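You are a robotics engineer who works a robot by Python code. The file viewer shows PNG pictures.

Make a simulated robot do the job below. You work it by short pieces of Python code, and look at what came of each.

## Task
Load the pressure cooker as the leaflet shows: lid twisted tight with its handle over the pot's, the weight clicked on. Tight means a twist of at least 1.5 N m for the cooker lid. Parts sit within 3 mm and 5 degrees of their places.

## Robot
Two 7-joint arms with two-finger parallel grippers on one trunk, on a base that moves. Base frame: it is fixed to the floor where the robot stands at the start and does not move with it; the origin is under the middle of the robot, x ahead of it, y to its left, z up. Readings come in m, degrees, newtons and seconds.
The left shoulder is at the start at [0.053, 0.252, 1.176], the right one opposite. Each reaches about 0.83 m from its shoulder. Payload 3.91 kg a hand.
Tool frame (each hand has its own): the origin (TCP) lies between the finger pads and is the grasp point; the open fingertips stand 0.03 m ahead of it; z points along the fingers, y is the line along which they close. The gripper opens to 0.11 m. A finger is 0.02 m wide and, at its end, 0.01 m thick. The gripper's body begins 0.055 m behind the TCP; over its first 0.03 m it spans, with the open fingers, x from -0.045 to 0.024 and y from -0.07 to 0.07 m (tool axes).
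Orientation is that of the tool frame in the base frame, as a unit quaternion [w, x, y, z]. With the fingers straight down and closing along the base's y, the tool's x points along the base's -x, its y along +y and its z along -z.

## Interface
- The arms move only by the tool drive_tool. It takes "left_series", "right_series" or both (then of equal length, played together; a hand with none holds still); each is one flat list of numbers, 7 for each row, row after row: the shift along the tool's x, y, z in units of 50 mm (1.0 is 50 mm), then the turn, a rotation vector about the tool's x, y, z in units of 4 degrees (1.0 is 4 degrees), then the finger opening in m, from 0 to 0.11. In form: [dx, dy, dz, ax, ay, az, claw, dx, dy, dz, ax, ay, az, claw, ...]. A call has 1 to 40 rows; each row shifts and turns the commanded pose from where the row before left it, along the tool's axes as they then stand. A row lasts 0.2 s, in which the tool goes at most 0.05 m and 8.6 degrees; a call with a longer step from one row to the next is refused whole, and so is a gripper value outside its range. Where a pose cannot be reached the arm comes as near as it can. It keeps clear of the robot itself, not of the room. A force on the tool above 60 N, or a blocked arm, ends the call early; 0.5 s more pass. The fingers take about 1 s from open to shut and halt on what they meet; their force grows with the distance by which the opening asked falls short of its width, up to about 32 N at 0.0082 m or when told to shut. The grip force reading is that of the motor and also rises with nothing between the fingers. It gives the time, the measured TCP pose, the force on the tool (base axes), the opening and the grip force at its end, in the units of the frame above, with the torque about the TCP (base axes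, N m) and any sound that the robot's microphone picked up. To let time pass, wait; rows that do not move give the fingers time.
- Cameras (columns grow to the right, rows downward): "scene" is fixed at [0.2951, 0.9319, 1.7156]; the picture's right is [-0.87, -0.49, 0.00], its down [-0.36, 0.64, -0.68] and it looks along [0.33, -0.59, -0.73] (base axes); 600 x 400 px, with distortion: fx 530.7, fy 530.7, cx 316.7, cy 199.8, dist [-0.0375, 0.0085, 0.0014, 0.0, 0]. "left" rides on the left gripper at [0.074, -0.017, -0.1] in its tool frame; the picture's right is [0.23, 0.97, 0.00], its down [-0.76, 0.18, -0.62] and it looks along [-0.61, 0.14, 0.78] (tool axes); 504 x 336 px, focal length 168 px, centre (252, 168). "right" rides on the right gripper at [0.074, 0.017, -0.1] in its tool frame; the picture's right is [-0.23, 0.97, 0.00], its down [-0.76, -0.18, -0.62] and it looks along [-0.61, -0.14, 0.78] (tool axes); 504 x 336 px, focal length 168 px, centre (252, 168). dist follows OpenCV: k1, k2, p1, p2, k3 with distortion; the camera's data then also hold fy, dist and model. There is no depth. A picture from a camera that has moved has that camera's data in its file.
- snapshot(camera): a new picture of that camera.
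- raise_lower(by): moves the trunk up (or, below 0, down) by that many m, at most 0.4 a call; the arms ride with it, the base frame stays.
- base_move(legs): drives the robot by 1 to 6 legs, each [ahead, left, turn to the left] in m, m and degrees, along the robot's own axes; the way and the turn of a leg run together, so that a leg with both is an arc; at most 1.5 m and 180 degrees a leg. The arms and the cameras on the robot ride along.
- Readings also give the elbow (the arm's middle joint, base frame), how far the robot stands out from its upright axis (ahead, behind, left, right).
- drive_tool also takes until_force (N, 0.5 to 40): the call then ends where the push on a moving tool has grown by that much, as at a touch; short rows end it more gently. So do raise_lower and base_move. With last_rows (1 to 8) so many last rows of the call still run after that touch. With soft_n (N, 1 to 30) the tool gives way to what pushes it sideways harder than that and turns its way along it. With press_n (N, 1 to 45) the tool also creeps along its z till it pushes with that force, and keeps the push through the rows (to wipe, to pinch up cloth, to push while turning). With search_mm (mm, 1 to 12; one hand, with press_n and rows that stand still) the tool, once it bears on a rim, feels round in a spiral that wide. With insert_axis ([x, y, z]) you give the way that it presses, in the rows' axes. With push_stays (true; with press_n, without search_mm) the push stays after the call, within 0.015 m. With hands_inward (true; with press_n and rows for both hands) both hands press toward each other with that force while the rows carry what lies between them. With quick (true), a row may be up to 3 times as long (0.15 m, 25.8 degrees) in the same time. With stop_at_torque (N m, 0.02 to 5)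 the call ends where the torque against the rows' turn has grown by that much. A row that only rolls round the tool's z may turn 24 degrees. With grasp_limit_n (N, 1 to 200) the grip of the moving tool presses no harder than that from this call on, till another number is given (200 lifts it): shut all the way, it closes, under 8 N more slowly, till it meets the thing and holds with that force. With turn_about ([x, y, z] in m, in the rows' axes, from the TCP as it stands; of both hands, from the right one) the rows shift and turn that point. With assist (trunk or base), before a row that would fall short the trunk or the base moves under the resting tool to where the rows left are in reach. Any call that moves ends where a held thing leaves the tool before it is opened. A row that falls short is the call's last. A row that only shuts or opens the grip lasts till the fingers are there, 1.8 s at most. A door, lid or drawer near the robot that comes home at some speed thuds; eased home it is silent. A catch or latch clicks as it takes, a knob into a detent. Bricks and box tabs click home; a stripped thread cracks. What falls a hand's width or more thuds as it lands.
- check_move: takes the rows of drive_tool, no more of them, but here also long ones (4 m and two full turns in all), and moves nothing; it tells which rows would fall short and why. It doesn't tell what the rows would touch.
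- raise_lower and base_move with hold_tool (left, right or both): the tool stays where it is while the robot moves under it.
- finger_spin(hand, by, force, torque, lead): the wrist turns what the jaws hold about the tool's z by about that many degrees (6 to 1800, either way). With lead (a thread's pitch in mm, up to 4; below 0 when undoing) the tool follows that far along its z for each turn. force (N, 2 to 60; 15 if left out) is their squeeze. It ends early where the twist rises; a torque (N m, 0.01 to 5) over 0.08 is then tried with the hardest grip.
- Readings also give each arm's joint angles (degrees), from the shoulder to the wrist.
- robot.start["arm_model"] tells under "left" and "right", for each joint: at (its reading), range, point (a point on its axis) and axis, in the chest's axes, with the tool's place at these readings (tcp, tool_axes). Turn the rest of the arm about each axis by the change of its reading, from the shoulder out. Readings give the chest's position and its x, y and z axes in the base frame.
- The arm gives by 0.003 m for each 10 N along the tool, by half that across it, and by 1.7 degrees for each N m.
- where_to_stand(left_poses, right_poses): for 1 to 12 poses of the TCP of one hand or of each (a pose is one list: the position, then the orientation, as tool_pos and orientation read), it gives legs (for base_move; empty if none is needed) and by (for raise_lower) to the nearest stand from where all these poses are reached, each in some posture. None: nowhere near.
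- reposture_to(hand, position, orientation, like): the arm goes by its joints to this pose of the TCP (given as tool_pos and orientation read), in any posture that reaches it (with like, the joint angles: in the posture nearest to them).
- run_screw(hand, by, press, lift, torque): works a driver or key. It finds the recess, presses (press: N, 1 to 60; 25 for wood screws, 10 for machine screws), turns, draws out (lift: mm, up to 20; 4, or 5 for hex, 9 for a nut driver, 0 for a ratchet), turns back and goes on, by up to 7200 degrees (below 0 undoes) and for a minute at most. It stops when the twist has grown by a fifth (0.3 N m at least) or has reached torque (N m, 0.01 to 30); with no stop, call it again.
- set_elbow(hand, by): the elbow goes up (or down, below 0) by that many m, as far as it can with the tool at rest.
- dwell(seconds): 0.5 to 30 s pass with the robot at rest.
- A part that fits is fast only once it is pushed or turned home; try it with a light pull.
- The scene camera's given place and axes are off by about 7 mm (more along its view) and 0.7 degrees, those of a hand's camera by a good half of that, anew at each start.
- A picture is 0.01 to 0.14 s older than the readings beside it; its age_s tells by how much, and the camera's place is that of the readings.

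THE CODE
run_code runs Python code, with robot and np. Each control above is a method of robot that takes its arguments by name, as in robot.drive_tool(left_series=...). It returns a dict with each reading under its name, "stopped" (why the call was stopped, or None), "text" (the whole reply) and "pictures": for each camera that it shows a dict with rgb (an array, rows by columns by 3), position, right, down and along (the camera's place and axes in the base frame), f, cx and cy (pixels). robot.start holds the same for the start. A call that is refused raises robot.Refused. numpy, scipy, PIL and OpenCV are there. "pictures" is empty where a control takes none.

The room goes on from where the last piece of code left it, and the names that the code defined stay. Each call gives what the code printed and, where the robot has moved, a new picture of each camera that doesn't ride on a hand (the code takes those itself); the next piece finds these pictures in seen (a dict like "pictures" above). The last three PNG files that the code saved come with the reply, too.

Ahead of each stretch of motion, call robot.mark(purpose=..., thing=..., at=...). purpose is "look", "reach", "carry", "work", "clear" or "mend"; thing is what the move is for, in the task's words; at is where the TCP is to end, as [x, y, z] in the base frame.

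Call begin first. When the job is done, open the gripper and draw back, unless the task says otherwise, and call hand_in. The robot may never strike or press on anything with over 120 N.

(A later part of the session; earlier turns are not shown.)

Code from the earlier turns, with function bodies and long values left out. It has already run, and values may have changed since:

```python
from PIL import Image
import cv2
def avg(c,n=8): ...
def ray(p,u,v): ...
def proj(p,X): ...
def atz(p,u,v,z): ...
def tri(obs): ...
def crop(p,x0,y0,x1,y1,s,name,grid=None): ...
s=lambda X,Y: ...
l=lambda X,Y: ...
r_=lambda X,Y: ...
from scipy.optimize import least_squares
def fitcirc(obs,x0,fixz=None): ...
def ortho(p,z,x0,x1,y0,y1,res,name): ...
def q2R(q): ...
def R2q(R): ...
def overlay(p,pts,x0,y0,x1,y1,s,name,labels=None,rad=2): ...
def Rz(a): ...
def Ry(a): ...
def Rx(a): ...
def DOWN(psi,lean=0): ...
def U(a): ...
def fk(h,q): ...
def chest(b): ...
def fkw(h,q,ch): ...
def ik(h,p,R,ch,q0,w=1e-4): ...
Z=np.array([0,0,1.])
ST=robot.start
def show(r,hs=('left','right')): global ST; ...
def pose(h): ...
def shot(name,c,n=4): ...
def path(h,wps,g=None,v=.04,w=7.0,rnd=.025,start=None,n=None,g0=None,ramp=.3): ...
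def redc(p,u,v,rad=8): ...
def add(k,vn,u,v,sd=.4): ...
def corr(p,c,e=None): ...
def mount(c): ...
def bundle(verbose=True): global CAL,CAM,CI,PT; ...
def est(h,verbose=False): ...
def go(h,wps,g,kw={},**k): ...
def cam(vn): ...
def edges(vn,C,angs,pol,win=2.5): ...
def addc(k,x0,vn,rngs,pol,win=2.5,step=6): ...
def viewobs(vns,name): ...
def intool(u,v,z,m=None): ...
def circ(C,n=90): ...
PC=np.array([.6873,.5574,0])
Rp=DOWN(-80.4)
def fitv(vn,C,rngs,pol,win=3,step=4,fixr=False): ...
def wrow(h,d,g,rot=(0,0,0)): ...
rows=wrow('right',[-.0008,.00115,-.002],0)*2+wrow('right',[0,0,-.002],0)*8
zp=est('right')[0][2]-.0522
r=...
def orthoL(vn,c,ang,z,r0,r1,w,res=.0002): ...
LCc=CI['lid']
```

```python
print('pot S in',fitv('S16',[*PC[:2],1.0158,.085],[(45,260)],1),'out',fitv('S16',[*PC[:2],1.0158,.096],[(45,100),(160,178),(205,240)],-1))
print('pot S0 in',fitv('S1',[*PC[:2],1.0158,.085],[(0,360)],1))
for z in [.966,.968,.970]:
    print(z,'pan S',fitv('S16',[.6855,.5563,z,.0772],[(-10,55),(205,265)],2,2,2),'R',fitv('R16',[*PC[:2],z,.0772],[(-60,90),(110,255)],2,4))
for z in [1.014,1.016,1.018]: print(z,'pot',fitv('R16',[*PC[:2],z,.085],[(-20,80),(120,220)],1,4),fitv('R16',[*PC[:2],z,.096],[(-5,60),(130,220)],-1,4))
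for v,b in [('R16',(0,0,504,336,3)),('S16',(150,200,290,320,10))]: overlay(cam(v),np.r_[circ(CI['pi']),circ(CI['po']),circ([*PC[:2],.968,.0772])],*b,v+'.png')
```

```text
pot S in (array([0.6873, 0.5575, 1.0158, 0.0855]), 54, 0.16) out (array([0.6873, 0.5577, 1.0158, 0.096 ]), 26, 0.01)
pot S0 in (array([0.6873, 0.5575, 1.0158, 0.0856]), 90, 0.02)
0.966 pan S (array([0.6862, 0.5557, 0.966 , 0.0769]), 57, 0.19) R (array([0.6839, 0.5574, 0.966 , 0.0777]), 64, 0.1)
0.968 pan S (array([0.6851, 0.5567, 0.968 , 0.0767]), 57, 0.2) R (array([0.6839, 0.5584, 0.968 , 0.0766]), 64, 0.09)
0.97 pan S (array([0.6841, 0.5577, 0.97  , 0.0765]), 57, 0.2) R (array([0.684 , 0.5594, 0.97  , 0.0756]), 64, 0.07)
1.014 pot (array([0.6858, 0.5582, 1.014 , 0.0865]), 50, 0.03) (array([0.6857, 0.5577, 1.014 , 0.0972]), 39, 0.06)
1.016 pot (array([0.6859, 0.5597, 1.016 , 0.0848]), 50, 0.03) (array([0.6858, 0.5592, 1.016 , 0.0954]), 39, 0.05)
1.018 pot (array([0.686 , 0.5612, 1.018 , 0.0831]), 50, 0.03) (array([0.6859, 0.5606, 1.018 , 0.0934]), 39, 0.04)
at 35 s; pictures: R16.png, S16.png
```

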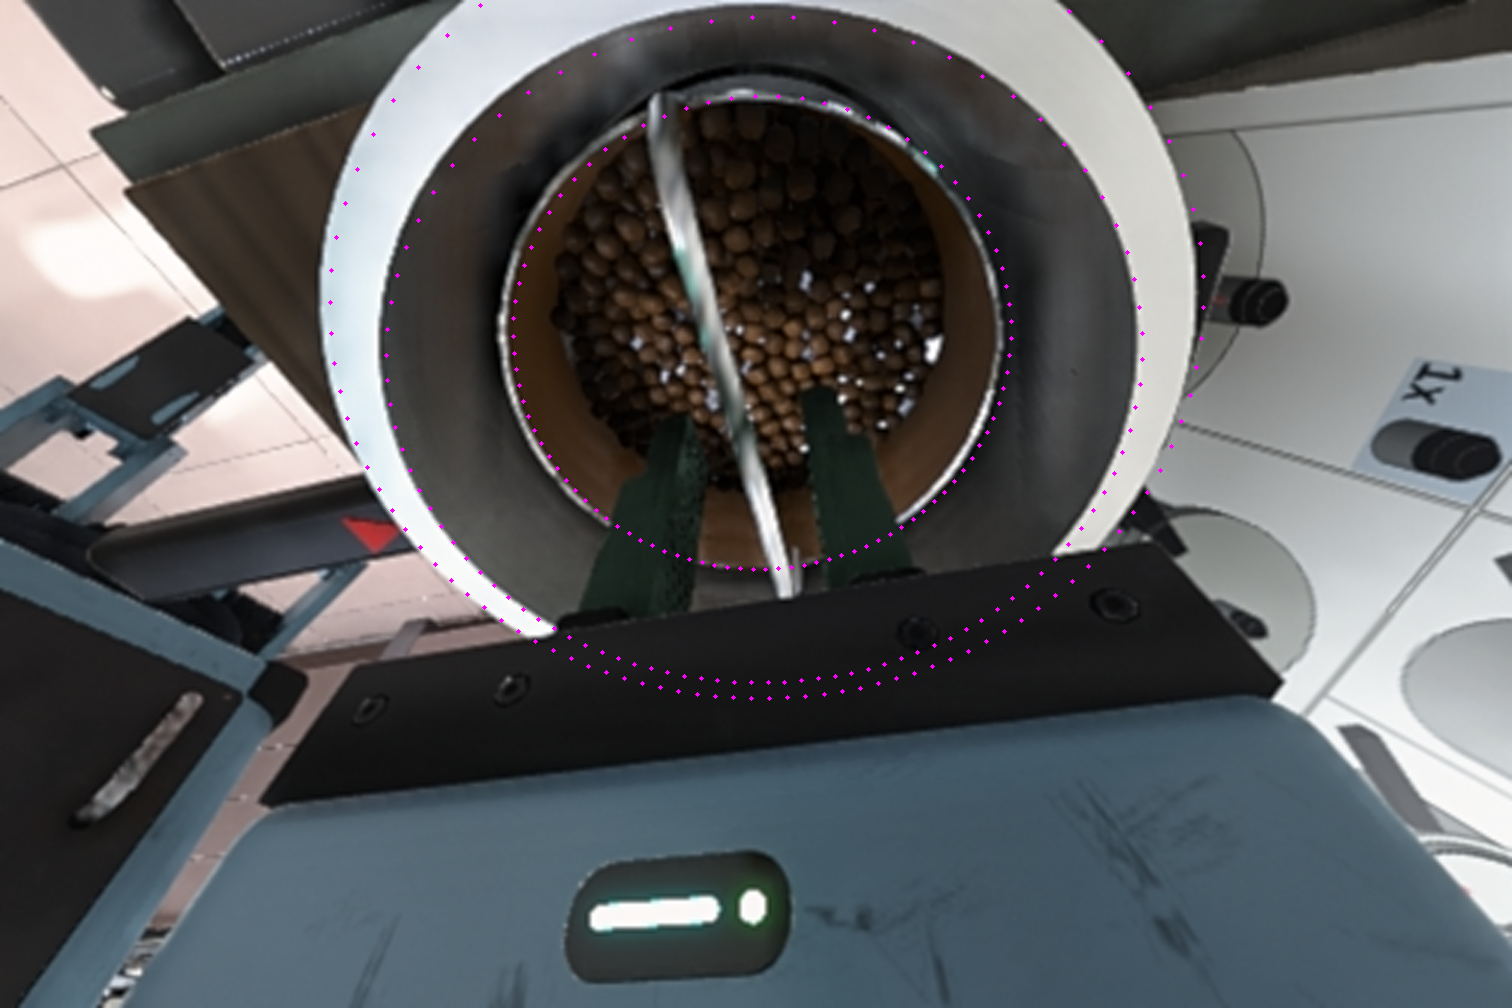

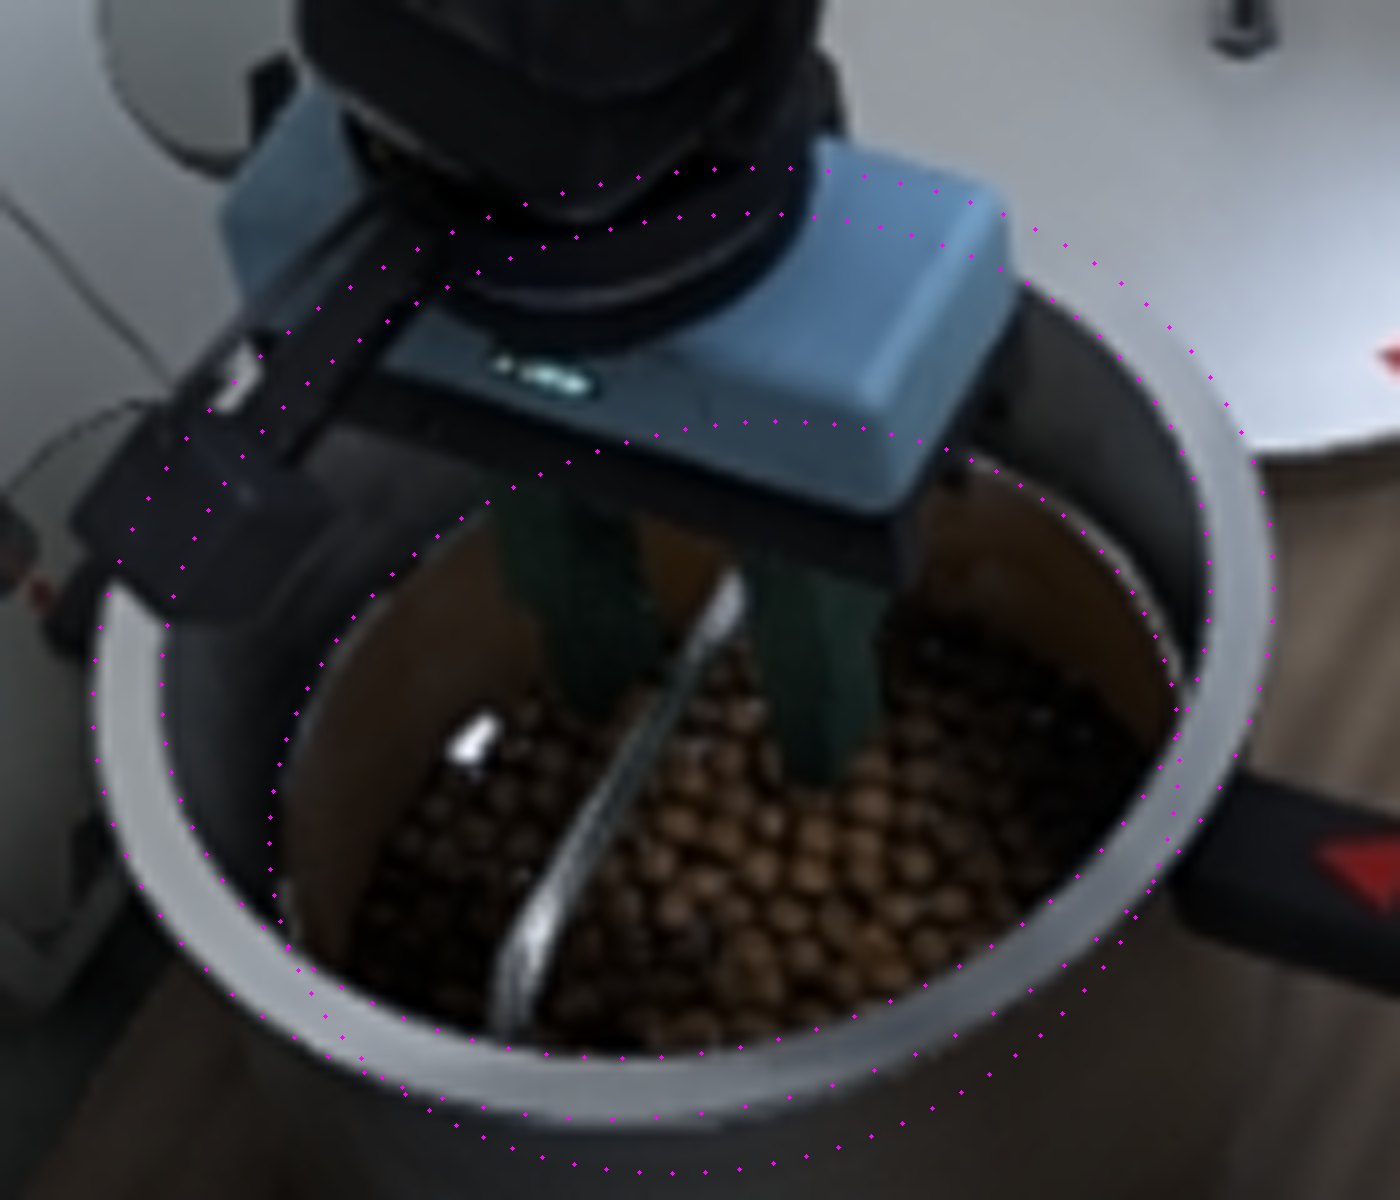

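```python
print('chest handle',tri([(cam('R10'),203/3,590/3),(cam('S16'),502,282),(cam('R13'),278/3,612/3)]))
ch=(np.array(ST['chest position']),np.array(ST['chest axes']).T)
for lean in [75,65,55,45]:
    RL=DOWN(9.6,lean); pL=PC+.215*U(189.6)+.99*Z
    wps=[(pL-.05*RL[:,2]+.03*Z+.03*U(99.6),RL),(pL-.02*RL[:,2],RL),(pL,RL)]
    rows=path('left',wps,g=.06); print(lean,len(rows)//7,robot.check_move(left_series=rows)['text'])
    for q0 in [ST['left_joint angles'],[20,30,-50,130,-30,-70,20],[-30,60,0,130,100,-70,0]]:
        q,e=ik('left',pL,RL,ch,np.array(q0,float)); print('   L',q.round(0),round(e,4),fkw('left',q,ch)[2][3])
```

```text
chest handle (array([0.2696, 0.3251, 0.9663]), [0.0019, 0.0034, 0.0016])
75 15 left hand would fall short: row 5, 6, 7, 8, 9, 10, 11, 12, 13, 14, 15 (row 5: joint 4 at its end (1 is at the shoulder); short by 0.009 m and 2.0 degrees; another posture of the arm reaches the last pose; with assist the robot looks for a place from which the rows are in reach)
   L [-63. 144.  60. 141.  -8. -62. 109.] 0.1015 [0.2186 0.8999 1.1817]
   L [ 26.   3. -59. 136. -37. -71.  31.] 0.0 [0.0932 0.6194 0.8434]
   L [ -3. -20. -44. 136. -30. -49.  -7.] 0.0 [0.0299 0.4348 0.8902]
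65 15 left hand would fall short: row 6, 7, 8, 9, 10, 11, 12, 13, 14, 15 (row 6: joint 4 at its end (1 is at the shoulder); short by 0.033 m and 5.0 degrees; another posture of the arm reaches the last pose; with assist the robot looks for a place from which the rows are in reach)
   L [-63. 144.  66. 141.  10. -61. 102.] 0.095 [0.2197 0.8992 1.1847]
   L [ 28.  -2. -56. 137. -30. -84.  23.] 0.0 [0.1199 0.5977 0.8471]
   L [ 13. -14. -49. 137. -33. -74.   6.] 0.0 [0.081  0.5024 0.8587]
55 15 left hand would fall short: row 6, 7, 8, 9, 10, 11, 12, 13, 14, 15 (row 6: joint 4 at its end (1 is at the shoulder); short by 0.01 m and 1.0 degrees; another posture of the arm reaches the last pose; with assist the robot looks for a place from which the rows are in reach)
   L [-63. 144.  72. 141.  25. -62.  97.] 0.0891 [0.2205 0.8987 1.1874]
   L [ 32.  -7. -53. 136. -25. -98.  20.] 0.0 [0.1537 0.5841 0.8558]
   L [ 30.  -9. -53. 136. -26. -97.  18.] 0.0 [0.1491 0.5736 0.8554]
45 15 left hand would fall short: row 7, 8, 9, 10, 11, 12, 13, 14 (row 7: joint 4 at its end (1 is at the shoulder); short by 0.009 m and 1.0 degrees; another posture of the arm reaches the last pose; with assist the robot looks for a place from which the rows are in reach)
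   L [-63. 144.  76. 141.  38. -63.  93.] 0.0855 [0.2209 0.8984 1.1895]
   L [  76.   10.  -74.  134.   17. -112.   69.] 0.0001 [0.2798 0.7655 0.9814]
   L [  76.   10.  -74.  134.   17. -112.   69.] 0.0001 [0.2798 0.7655 0.9814]
at 35 s; pictures: scene
```

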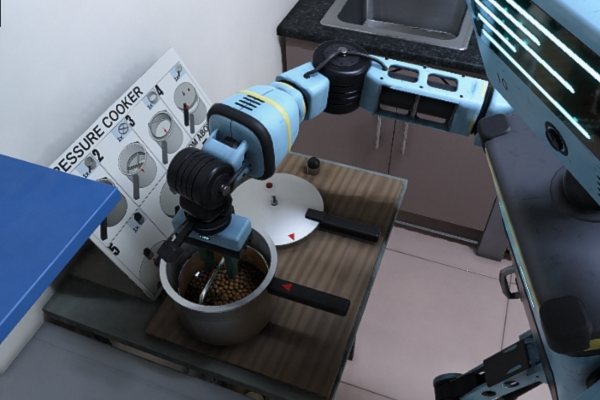

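```python
LC=np.array([*CI['lid'][:2],0]); LH=LC+.117*U(190.6)
robot.mark(purpose='reach',thing='cooker lid',at=[float(LH[0]),float(LH[1]),.925])
p,_=est('right')
wps=[(np.array([p[0],p[1],1.08]),Rp),(np.array([.628,.38,1.07]),DOWN(-15)),(LH+1.02*Z,DOWN(10.6)),(LH+.975*Z,DOWN(10.6))]
t=robot.check_move(right_series=path('right',wps,g=.05))['text']; print(t)
if 'every row' in t:
    go('right',wps,.05)
    R17=shot('R17','right'); S17=shot('S17','scene',8)
    print('pan S',fitv('S17',[.6855,.5563,.9677,.0772],[(-70,55),(205,265)],2,2,2))
    crop(R17,0,0,504,336,3,'e1.png')
    Image.fromarray(orthoL('R17',LC,190.6,.914,0,.25,.06)).save('e2.png')
    overlay(cam('S17'),np.r_[circ(CI['pi']),circ(CI['po']),circ([*PC[:2],.9677,.0772])],150,200,290,320,10,'e3.png')
```

```text
every row is in reach
t 39.1 stopped: None
right [0.6154 0.3107 0.9722] yaw 10.8 z [ 0.0016  0.0042 -1.    ] F [0.3, 0.4, -0.9] T [-0.02, 0.0, 0.0] w 0.0503 g 0.0 q [112.8, 65.7, -92.8, 128.2, -91.8, 87.6, -98.3] el [0.5949, -0.0001, 1.1757]
{"right joints allow a turn about the tool's z of": [270.0, -70.0]} chest axes: [[0.7985, 0.4624, -0.3854], [-0.501, 0.8654, 0.0001], [0.3336, 0.193, 0.9227]]
aim [0.6168 0.3095 0.975 ] est [0.6154 0.3103 0.9728]
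pan S (array([0.6856, 0.5567, 0.9677, 0.077 ]), 89, 0.19)
at 39 s; pictures: scene, e1.png, e2.png, e3.png
```

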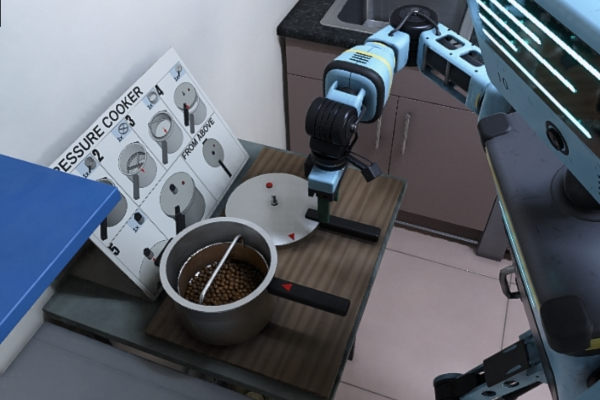

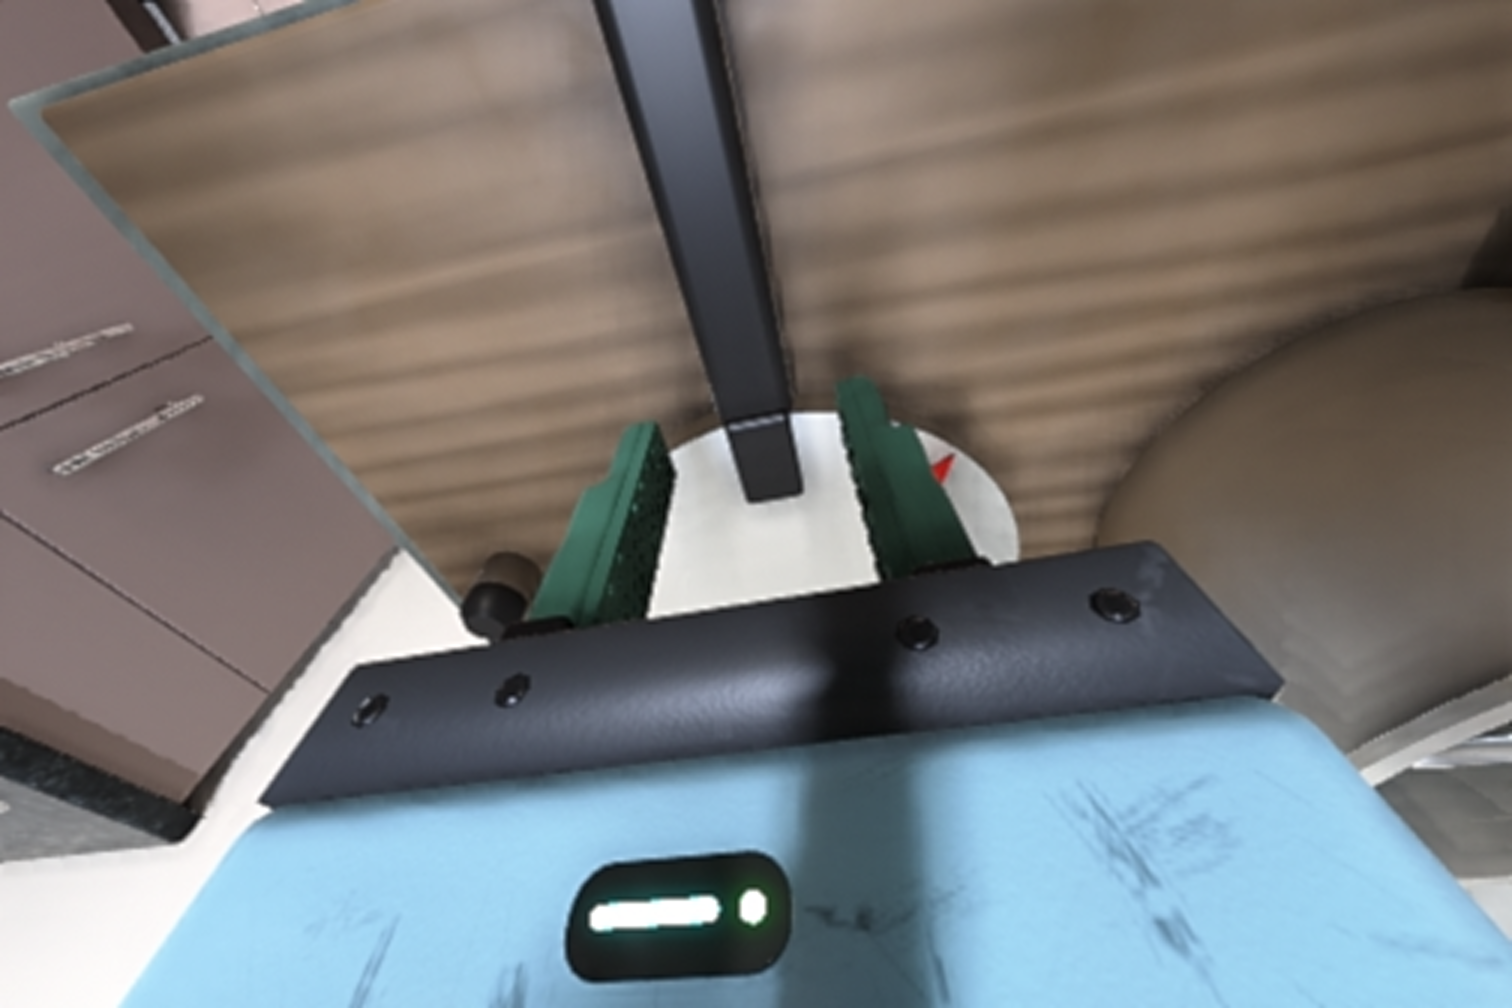

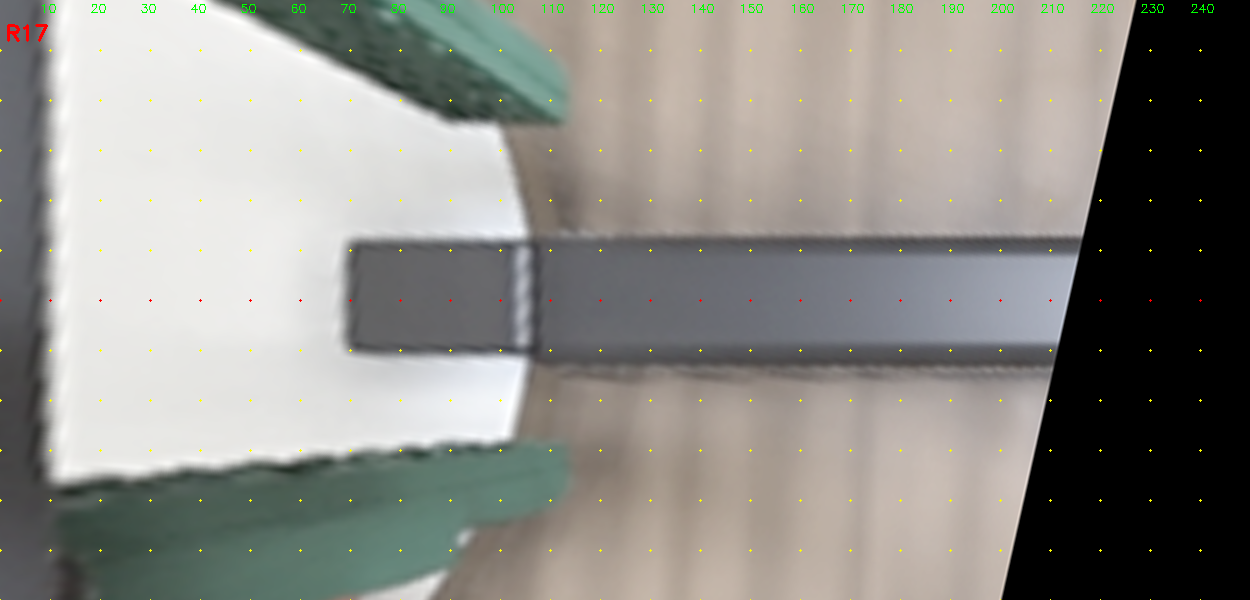

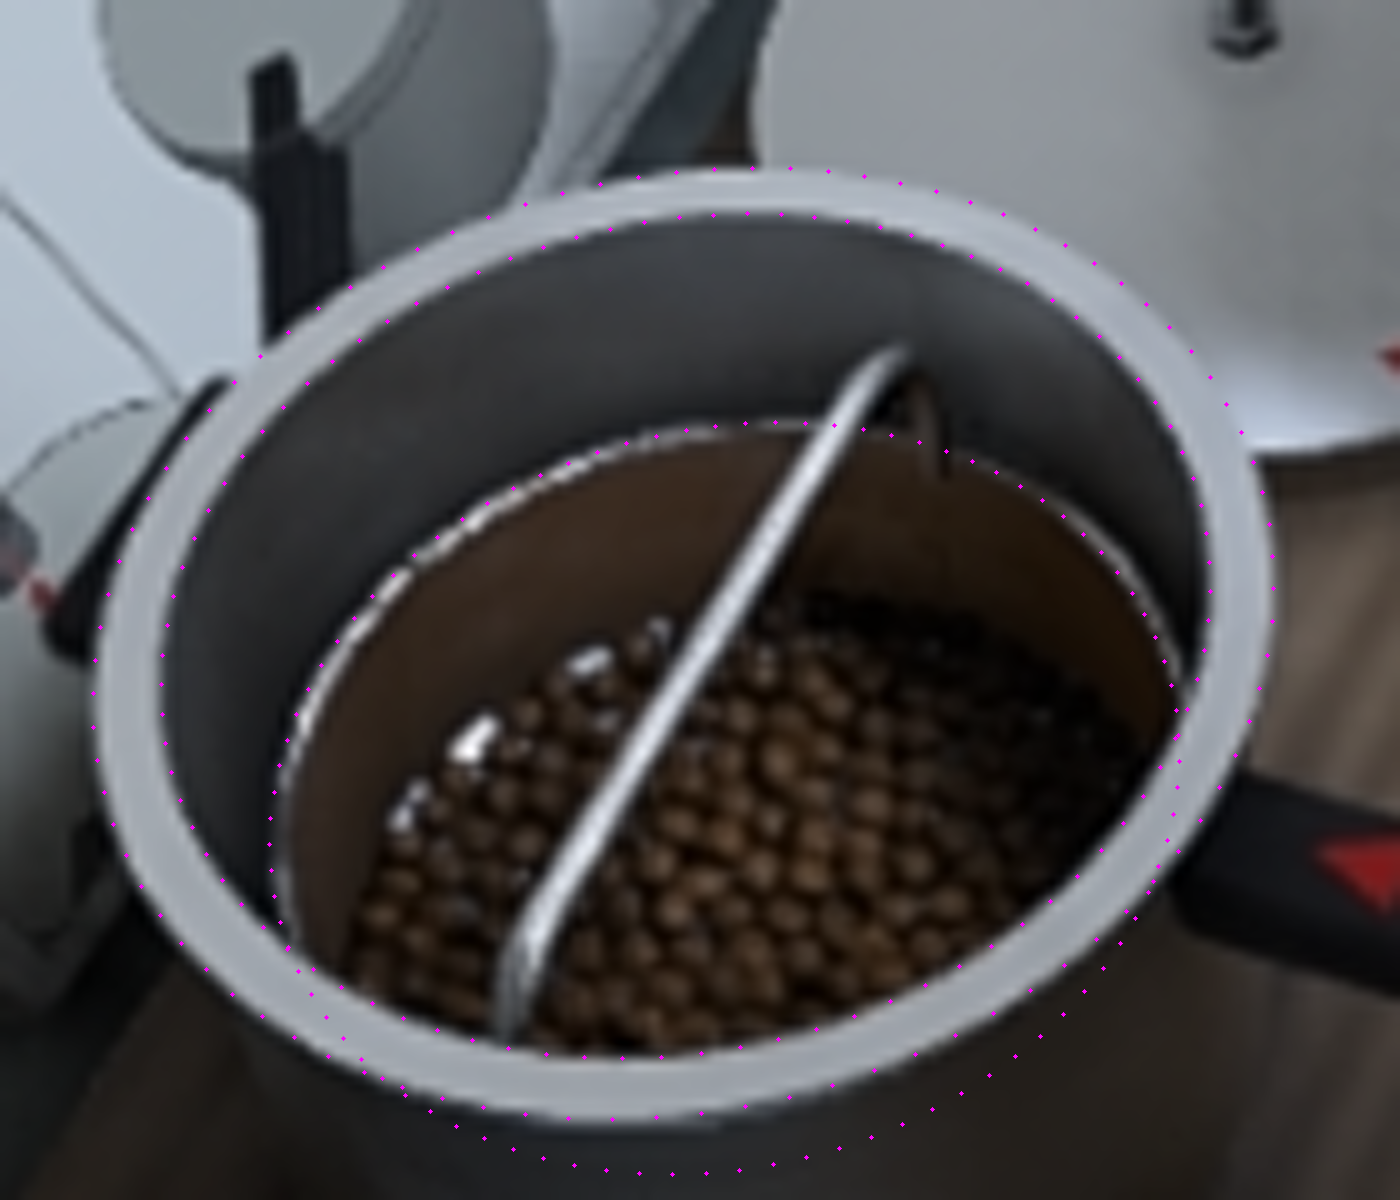

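```python
pL=PC+.215*U(189.6)+.99*Z
for lean in [70,60]:
    RL=DOWN(9.6,lean)
    for nme,mid in {'a':[(np.array([.40,.76,1.12]),DOWN(-10,35)),(np.array([.47,.62,1.06]),DOWN(-10,55))],
                'b':[(np.array([.36,.74,1.08]),DOWN(20,15)),(np.array([.47,.6,1.05]),DOWN(9.6,50))],
                'c':[(np.array([.48,.78,1.12]),DOWN(10,60)),(np.array([.51,.62,1.06]),DOWN(5,70))],
                'd':[(np.array([.45,.68,1.09]),DOWN(5,40))]}.items():
        wps=mid+[(pL+.05*Z+.01*U(9.6),RL),(pL,RL)]
        rows=path('left',wps,g=.06); r=robot.check_move(left_series=rows); print(lean,nme,len(rows)//7,r['text'])
print(r.keys())
```

```text
70 a 19 left hand would fall short: row 14, 15, 16, 17, 18, 19 (row 14: joint 4 at its end (1 is at the shoulder); short by 0.017 m and 4.0 degrees; another posture of the arm reaches the last pose; with assist the robot looks for a place from which the rows are in reach)
70 b 18 left hand would fall short: row 13, 14, 15, 16, 17, 18 (row 13: joint 2, 4 at its end (1 is at the shoulder); short by 0.031 m and 7.0 degrees; another posture of the arm reaches the last pose; with assist the robot looks for a place from which the rows are in reach)
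70 c 20 left hand would fall short: row 16, 17, 18, 20 (row 16: joint 1, 2 at its end (1 is at the shoulder); short by 0.035 m and 2.0 degrees; another posture of the arm reaches the last pose; with assist the robot looks for a place from which the rows are in reach)
70 d 16 left hand would fall short: row 12, 13, 14, 15, 16 (row 12: joint 2, 4 at its end (1 is at the shoulder); short by 0.031 m and 5.0 degrees; another posture of the arm reaches the last pose; with assist the robot looks for a place from which the rows are in reach)
60 a 18 left hand would fall short: row 14, 15, 16, 17, 18 (row 14: joint 1, 2, 4 at its end (1 is at the shoulder); short by 0.006 m and 1.0 degrees; another posture of the arm reaches the last pose; with assist the robot looks for a place from which the rows are in reach)
60 b 17 left hand would fall short: row 13, 14, 15, 16, 17 (row 13: joint 2, 4 at its end (1 is at the shoulder); short by 0.037 m and 6.0 degrees; another posture of the arm reaches the last pose; with assist the robot looks for a place from which the rows are in reach)
60 c 20 left hand would fall short: row 16, 17, 18, 19 (row 16: joint 1, 2 at its end (1 is at the shoulder); short by 0.034 m and 4.0 degrees; another posture of the arm reaches the last pose; with assist the robot looks for a place from which the rows are in reach)
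60 d 16 left hand would fall short: row 12, 13, 14, 16 (row 12: joint 2, 4 at its end (1 is at the shoulder); short by 0.031 m and 4.0 degrees; another posture of the arm reaches the last pose; with assist the robot looks for a place from which the rows are in reach)
dict_keys(['stopped', 'text', 'left hand would fall short', 'pictures'])
at 39 s; pictures: scene
```

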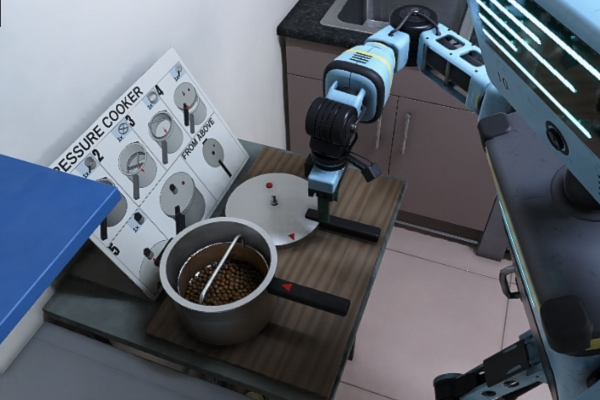

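```python
ch=(np.array(ST['chest position']),np.array(ST['chest axes']).T)
RL=DOWN(9.6,72)
qs=np.array(ST['left_joint angles'])
for pp,RR in [(np.array([.46,.62,1.06]),DOWN(-15,72)),(np.array([.45,.60,1.05]),DOWN(-10,72))]:
  for q0 in [[45,20,-60,135,-20,-80,45],[30,10,-45,135,-25,-75,25]]:
    q,e=ik('left',pp,RR,ch,np.array(q0,float)); print(pp,q.round(0),e)
    for a in np.linspace(0,1,9):
        t,R,pts=fkw('left',qs+(q-qs)*a,ch); print('   tcp',t.round(3),'wrist',pts[5].round(3),'elb',pts[3].round(3))
    for p2,R2_ in [(pL+.045*Z,RL),(pL,RL)]:
        q,e=ik('left',p2,R2_,ch,q); print('   ->',q.round(0),round(e,4),fkw('left',q,ch)[2][3])
```

```text
[0.46 0.62 1.06] [ 77.  50. -66. 141.  24. -47.  51.] 0.02641485001678409
   tcp [0.214 0.838 1.259] wrist [0.214 0.838 1.449] elb [-0.083  0.844  1.365]
   tcp [0.221 0.89  1.206] wrist [0.198 0.879 1.395] elb [-0.1    0.866  1.316]
   tcp [0.239 0.922 1.15 ] wrist [0.196 0.902 1.334] elb [-0.104  0.886  1.263]
   tcp [0.273 0.933 1.098] wrist [0.208 0.905 1.274] elb [-0.094  0.902  1.211]
   tcp [0.32  0.919 1.055] wrist [0.231 0.888 1.22 ] elb [-0.071  0.915  1.162]
   tcp [0.375 0.88  1.029] wrist [0.259 0.853 1.177] elb [-0.037  0.922  1.12 ]
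   tcp [0.429 0.815 1.022] wrist [0.285 0.805 1.146] elb [0.007 0.925 1.086]
   tcp [0.468 0.728 1.032] wrist [0.304 0.747 1.126] elb [0.057 0.921 1.063]
   tcp [0.482 0.627 1.055] wrist [0.311 0.685 1.114] elb [0.111 0.912 1.05 ]
   -> [  68.   11.  -80.  140.  -18. -103.   61.] 0.0 [0.2486 0.759  0.9476]
   -> [ 65.  15. -85. 136. -24. -97.  66.] 0.0 [0.2232 0.7687 0.9349]
[0.46 0.62 1.06] [ 58.  41. -46. 141.  32. -55.  32.] 0.026424905243530458
   tcp [0.214 0.838 1.259] wrist [0.214 0.838 1.449] elb [-0.083  0.844  1.365]
   tcp [0.223 0.883 1.204] wrist [0.202 0.879 1.393] elb [-0.095  0.871  1.311]
   tcp [0.243 0.91  1.145] wrist [0.202 0.901 1.33 ] elb [-0.097  0.893  1.253]
   tcp [0.275 0.915 1.089] wrist [0.213 0.904 1.269] elb [-0.086  0.908  1.194]
   tcp [0.319 0.898 1.043] wrist [0.234 0.887 1.213] elb [-0.064  0.915  1.137]
   tcp [0.37  0.857 1.014] wrist [0.258 0.853 1.168] elb [-0.032  0.915  1.085]
   tcp [0.42  0.796 1.005] wrist [0.283 0.805 1.136] elb [0.008 0.907 1.039]
   tcp [0.461 0.717 1.019] wrist [0.302 0.748 1.119] elb [0.055 0.891 1.001]
   tcp [0.482 0.627 1.055] wrist [0.311 0.685 1.114] elb [0.106 0.868 0.973]
   -> [ 50.   6. -68. 140. -27. -95.  43.] 0.0 [0.1969 0.6964 0.8858]
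   -> [ 47.  11. -71. 136. -31. -88.  48.] 0.0 [0.1641 0.7107 0.8769]
[0.45 0.6  1.05] [ 75.  44. -70. 141.  13. -55.  57.] 0.043766455724913604
   tcp [0.214 0.838 1.259] wrist [0.214 0.838 1.449] elb [-0.083  0.844  1.365]
   tcp [0.218 0.895 1.201] wrist [0.199 0.883 1.39 ] elb [-0.099  0.869  1.312]
   tcp [0.235 0.929 1.138] wrist [0.199 0.906 1.323] elb [-0.101  0.89   1.255]
   tcp [0.269 0.94  1.079] wrist [0.214 0.907 1.258] elb [-0.089  0.906  1.198]
   tcp [0.318 0.923 1.031] wrist [0.24  0.885 1.2  ] elb [-0.063  0.917  1.146]
   tcp [0.377 0.879 1.002] wrist [0.27  0.843 1.155] elb [-0.024  0.922  1.101]
   tcp [0.434 0.809 0.995] wrist [0.296 0.786 1.124] elb [0.024 0.92  1.065]
   tcp [0.476 0.715 1.009] wrist [0.312 0.721 1.105] elb [0.079 0.911 1.04 ]
   tcp [0.488 0.607 1.038] wrist [0.314 0.653 1.096] elb [0.136 0.896 1.027]
   -> [  69.   11.  -80.  140.  -18. -103.   62.] 0.0 [0.251  0.7614 0.9512]
   -> [ 66.  15. -85. 136. -23. -97.  66.] 0.0 [0.2257 0.7706 0.9379]
[0.45 0.6  1.05] [ 59.  37. -53. 141.  18. -59.  40.] 0.043772738304413916
   tcp [0.214 0.838 1.259] wrist [0.214 0.838 1.449] elb [-0.083  0.844  1.365]
   tcp [0.221 0.89  1.199] wrist [0.203 0.882 1.388] elb [-0.095  0.873  1.308]
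   tcp [0.239 0.92  1.133] wrist [0.204 0.906 1.319] elb [-0.096  0.895  1.247]
   tcp [0.272 0.926 1.071] wrist [0.218 0.906 1.252] elb [-0.084  0.909  1.186]
   tcp [0.318 0.907 1.02 ] wrist [0.241 0.885 1.192] elb [-0.059  0.916  1.126]
   tcp [0.373 0.862 0.988] wrist [0.268 0.844 1.145] elb [-0.024  0.914  1.072]
   tcp [0.427 0.794 0.98 ] wrist [0.293 0.788 1.114] elb [0.02  0.903 1.026]
   tcp [0.469 0.706 0.997] wrist [0.309 0.722 1.098] elb [0.07  0.883 0.989]
   tcp [0.488 0.607 1.038] wrist [0.314 0.653 1.096] elb [0.123 0.856 0.963]
   -> [ 54.   7. -70. 140. -25. -97.  46.] 0.0 [0.2071 0.7104 0.8957]
   -> [ 50.  12. -74. 136. -29. -90.  52.] 0.0 [0.176  0.7246 0.8866]
at 39 s; pictures: none, as the robot has not moved
```

```python
RL=DOWN(9.6,74); pL=PC+.213*U(189.6)+.991*Z
pp,RR=np.array([.49,.68,1.03]),DOWN(-10,74)
q,e=ik('left',pp,RR,ch,np.array([50,30,-50,135,10,-60,35.])); print(q.round(0),e)
for a in np.linspace(0,1,9):
    t,R,pts=fkw('left',qs+(q-qs)*a,ch); print('   tcp',t.round(3),'cam',(t+R@[.1,-.017,-.1]).round(3),'elb',pts[3].round(3))
robot.mark(purpose='reach',thing='pot handle',at=list(map(float,pL)))
r=robot.reposture_to(hand='left',position=list(map(float,pp)),orientation=R2q(RR),like=list(map(float,q))); show(r)
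L18=shot('L18','left'); S18=shot('S18','scene')
wps=[(np.array([.505,.59,1.04]),DOWN(3,74)),(pL+.045*Z+.012*U(9.6),RL),(pL,RL)]
print(robot.check_move(left_series=path('left',wps,g=.06))['text'])
overlay(cam('L18'),np.r_[circ(CI['pi']),circ(CI['po']),circ(CI['lid']),[PT['potmark']]],0,0,504,336,3,'e1.png')
```

```text
[ 51.  45. -42. 138.  23. -49.  34.] 4.270504363400176e-06
   tcp [0.214 0.838 1.259] cam [0.136 0.773 1.359] elb [-0.083  0.844  1.365]
   tcp [0.227 0.888 1.204] cam [0.141 0.816 1.292] elb [-0.093  0.871  1.314]
   tcp [0.247 0.922 1.146] cam [0.153 0.845 1.22 ] elb [-0.095  0.892  1.258]
   tcp [0.278 0.934 1.09 ] cam [0.173 0.859 1.149] elb [-0.087  0.907  1.201]
   tcp [0.319 0.925 1.042] cam [0.202 0.856 1.083] elb [-0.07   0.914  1.145]
   tcp [0.368 0.893 1.008] cam [0.239 0.836 1.027] elb [-0.045  0.913  1.092]
   tcp [0.418 0.84  0.993] cam [0.282 0.799 0.986] elb [-0.012  0.905  1.043]
   tcp [0.462 0.767 1.   ] cam [0.326 0.748 0.964] elb [0.027 0.89  1.001]
   tcp [0.49 0.68 1.03] cam [0.365 0.685 0.961] elb [0.07  0.867 0.967]
t 43.0 stopped: None
left [0.4897 0.6794 1.0305] yaw -10.0 z [ 0.9478 -0.1668 -0.2716] F [0.9, -0.2, -0.5] T [-0.01, 0.01, -0.02] w 0.11 g 0.0 q [77.6, 55.6, -72.2, 137.7, 8.7, -43.3, 62.8] el [0.0816, 0.9174, 1.0592]
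right [0.6153 0.3097 0.9745] yaw 10.8 z [ 0.0036  0.0044 -1.    ] F [-1.2, -0.5, -0.4] T [0.01, 0.03, -0.01] w 0.0503 g 0.1 q [113.5, 65.8, -92.9, 128.3, -91.4, 87.7, -98.2] el [0.5965, 0.0016, 1.1762]
{} chest axes: [[0.7976, 0.4618, -0.388], [-0.501, 0.8654, 0.0], [0.3358, 0.1944, 0.9217]]
every row is in reach
at 43 s; pictures: scene, e1.png
```

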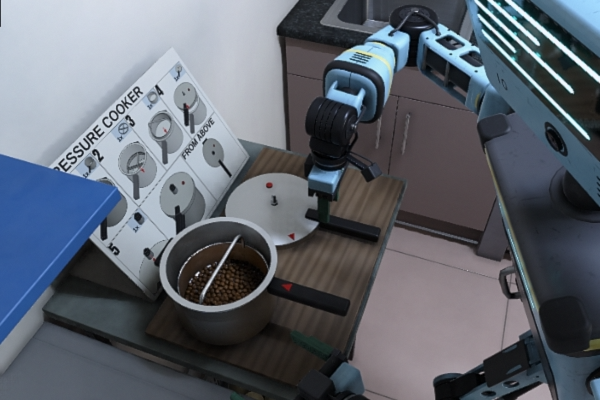

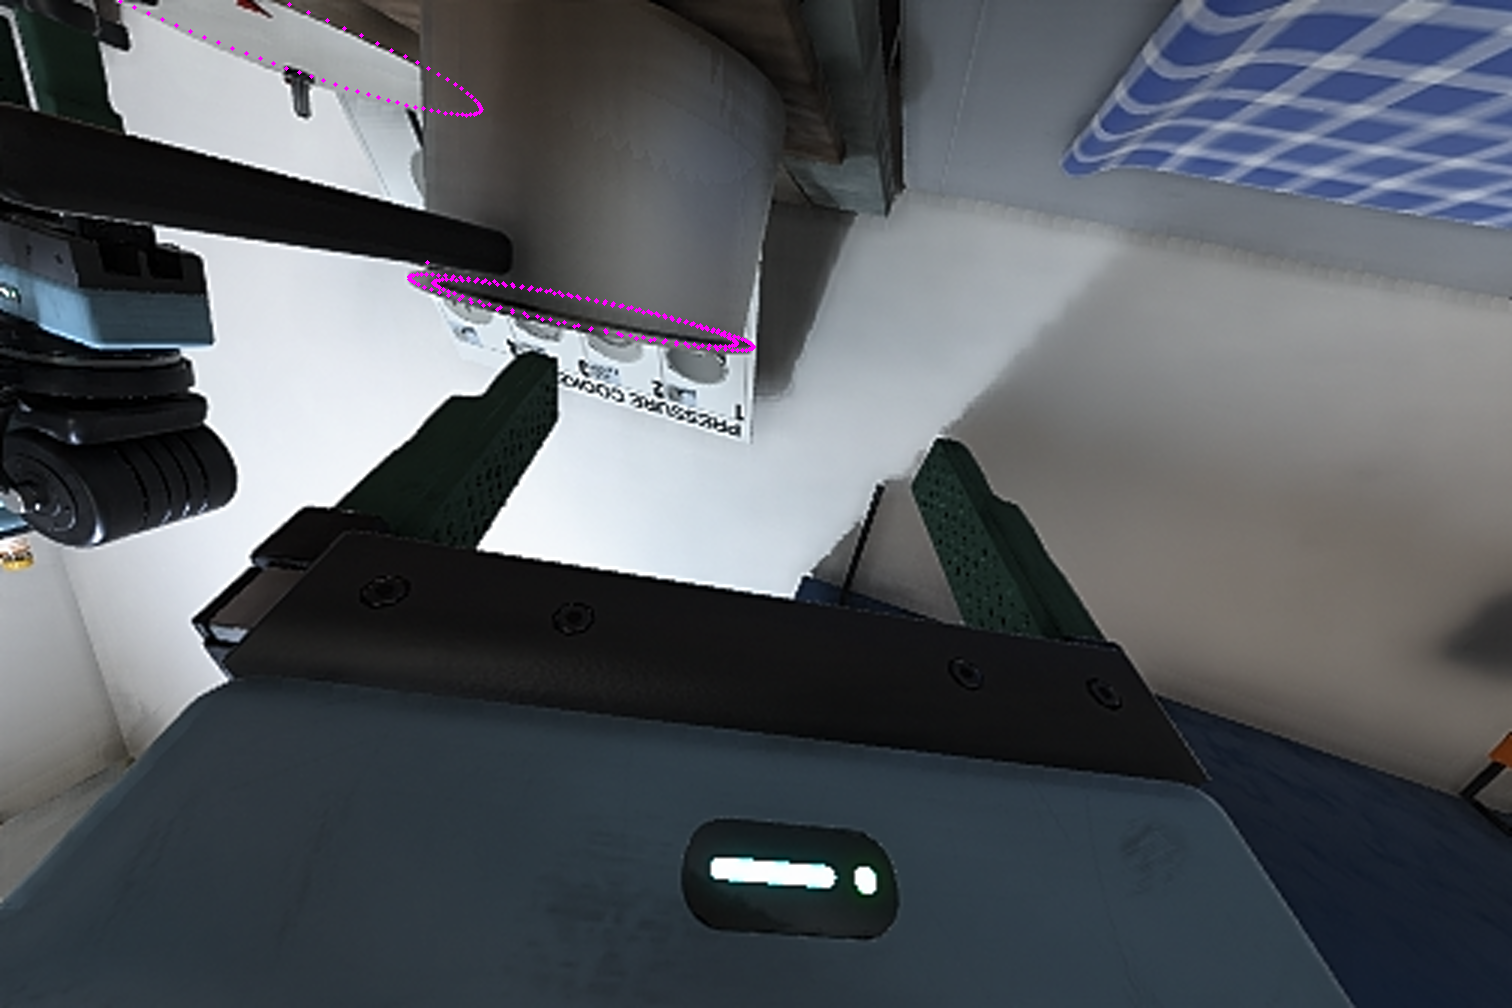

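```python
lr=path('left',wps,g=.05,v=.025,start=est('left')); n=len(lr)//7
rr=path('right',[(LH+.926*Z,DOWN(10.6))],g=.04,n=n,start=est('right'))
t=robot.check_move(left_series=lr,right_series=rr)['text']; print(n,t)
if 'every row' in t:
    robot.mark(purpose='reach',thing='pot handle and cooker lid',at=list(map(float,pL)))
    r=robot.drive_tool(left_series=lr,right_series=rr); show(r); print(pL,est('left',True)[0],LH,est('right',True)[0])
    L19=shot('L19','left'); S19=shot('S19','scene'); R19=shot('R19','right')
    crop(L19,0,0,504,336,3,'e1.png'); crop(R19,0,0,504,336,3,'e2.png'); crop(S19,250,160,450,370,6,'e3.png')
```

```text
11 every row is in reach
t 45.6 stopped: None
left [0.4792 0.5236 0.9897] yaw 9.3 z [ 0.9481  0.156  -0.2769] F [0.0, 0.5, 0.1] T [-0.01, 0.01, 0.01] w 0.0497 g 0.2 q [69.8, 15.8, -88.5, 136.0, -23.5, -97.3, 70.3] el [0.2338, 0.7822, 0.9536]
right [0.619  0.3073 0.9277] yaw 10.7 z [-0.0022  0.0018 -1.    ] F [0.7, 0.0, 0.2] T [-0.03, 0.01, 0.01] w 0.0417 g 0.2 q [108.0, 65.3, -95.5, 126.5, -97.4, 83.1, -98.9] el [0.601, 0.0029, 1.1573]
{"left joints allow a turn about the tool's z of": [200.0, -150.0], "right joints allow a turn about the tool's z of": [270.0, -70.0]} chest axes: [[0.7978, 0.4619, -0.3874], [-0.501, 0.8654, -0.0001], [0.3353, 0.1942, 0.9219]]
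read [0.4792 0.5236 0.9897] cam [0.4795 0.5235 0.992 ] fk [0.4787 0.5227 0.9906] [-0.0335  0.004   0.1474] [-0.0176  0.0578  0.1469] [0.1688, 0.3791, 1.1824]
read [0.619  0.3073 0.9277] cam [0.6192 0.3096 0.9279] fk [0.6191 0.3084 0.9281] [0.0806 0.0139 0.0086] [ 0.0774 -0.008   0.0169] [0.1688, 0.3791, 1.1824]
[0.4773 0.5219 0.991 ] [0.4791 0.5232 0.9908] [0.6168 0.3095 0.    ] [0.6191 0.3084 0.9279]
at 46 s; pictures: scene, e1.png, e2.png, e3.png
```

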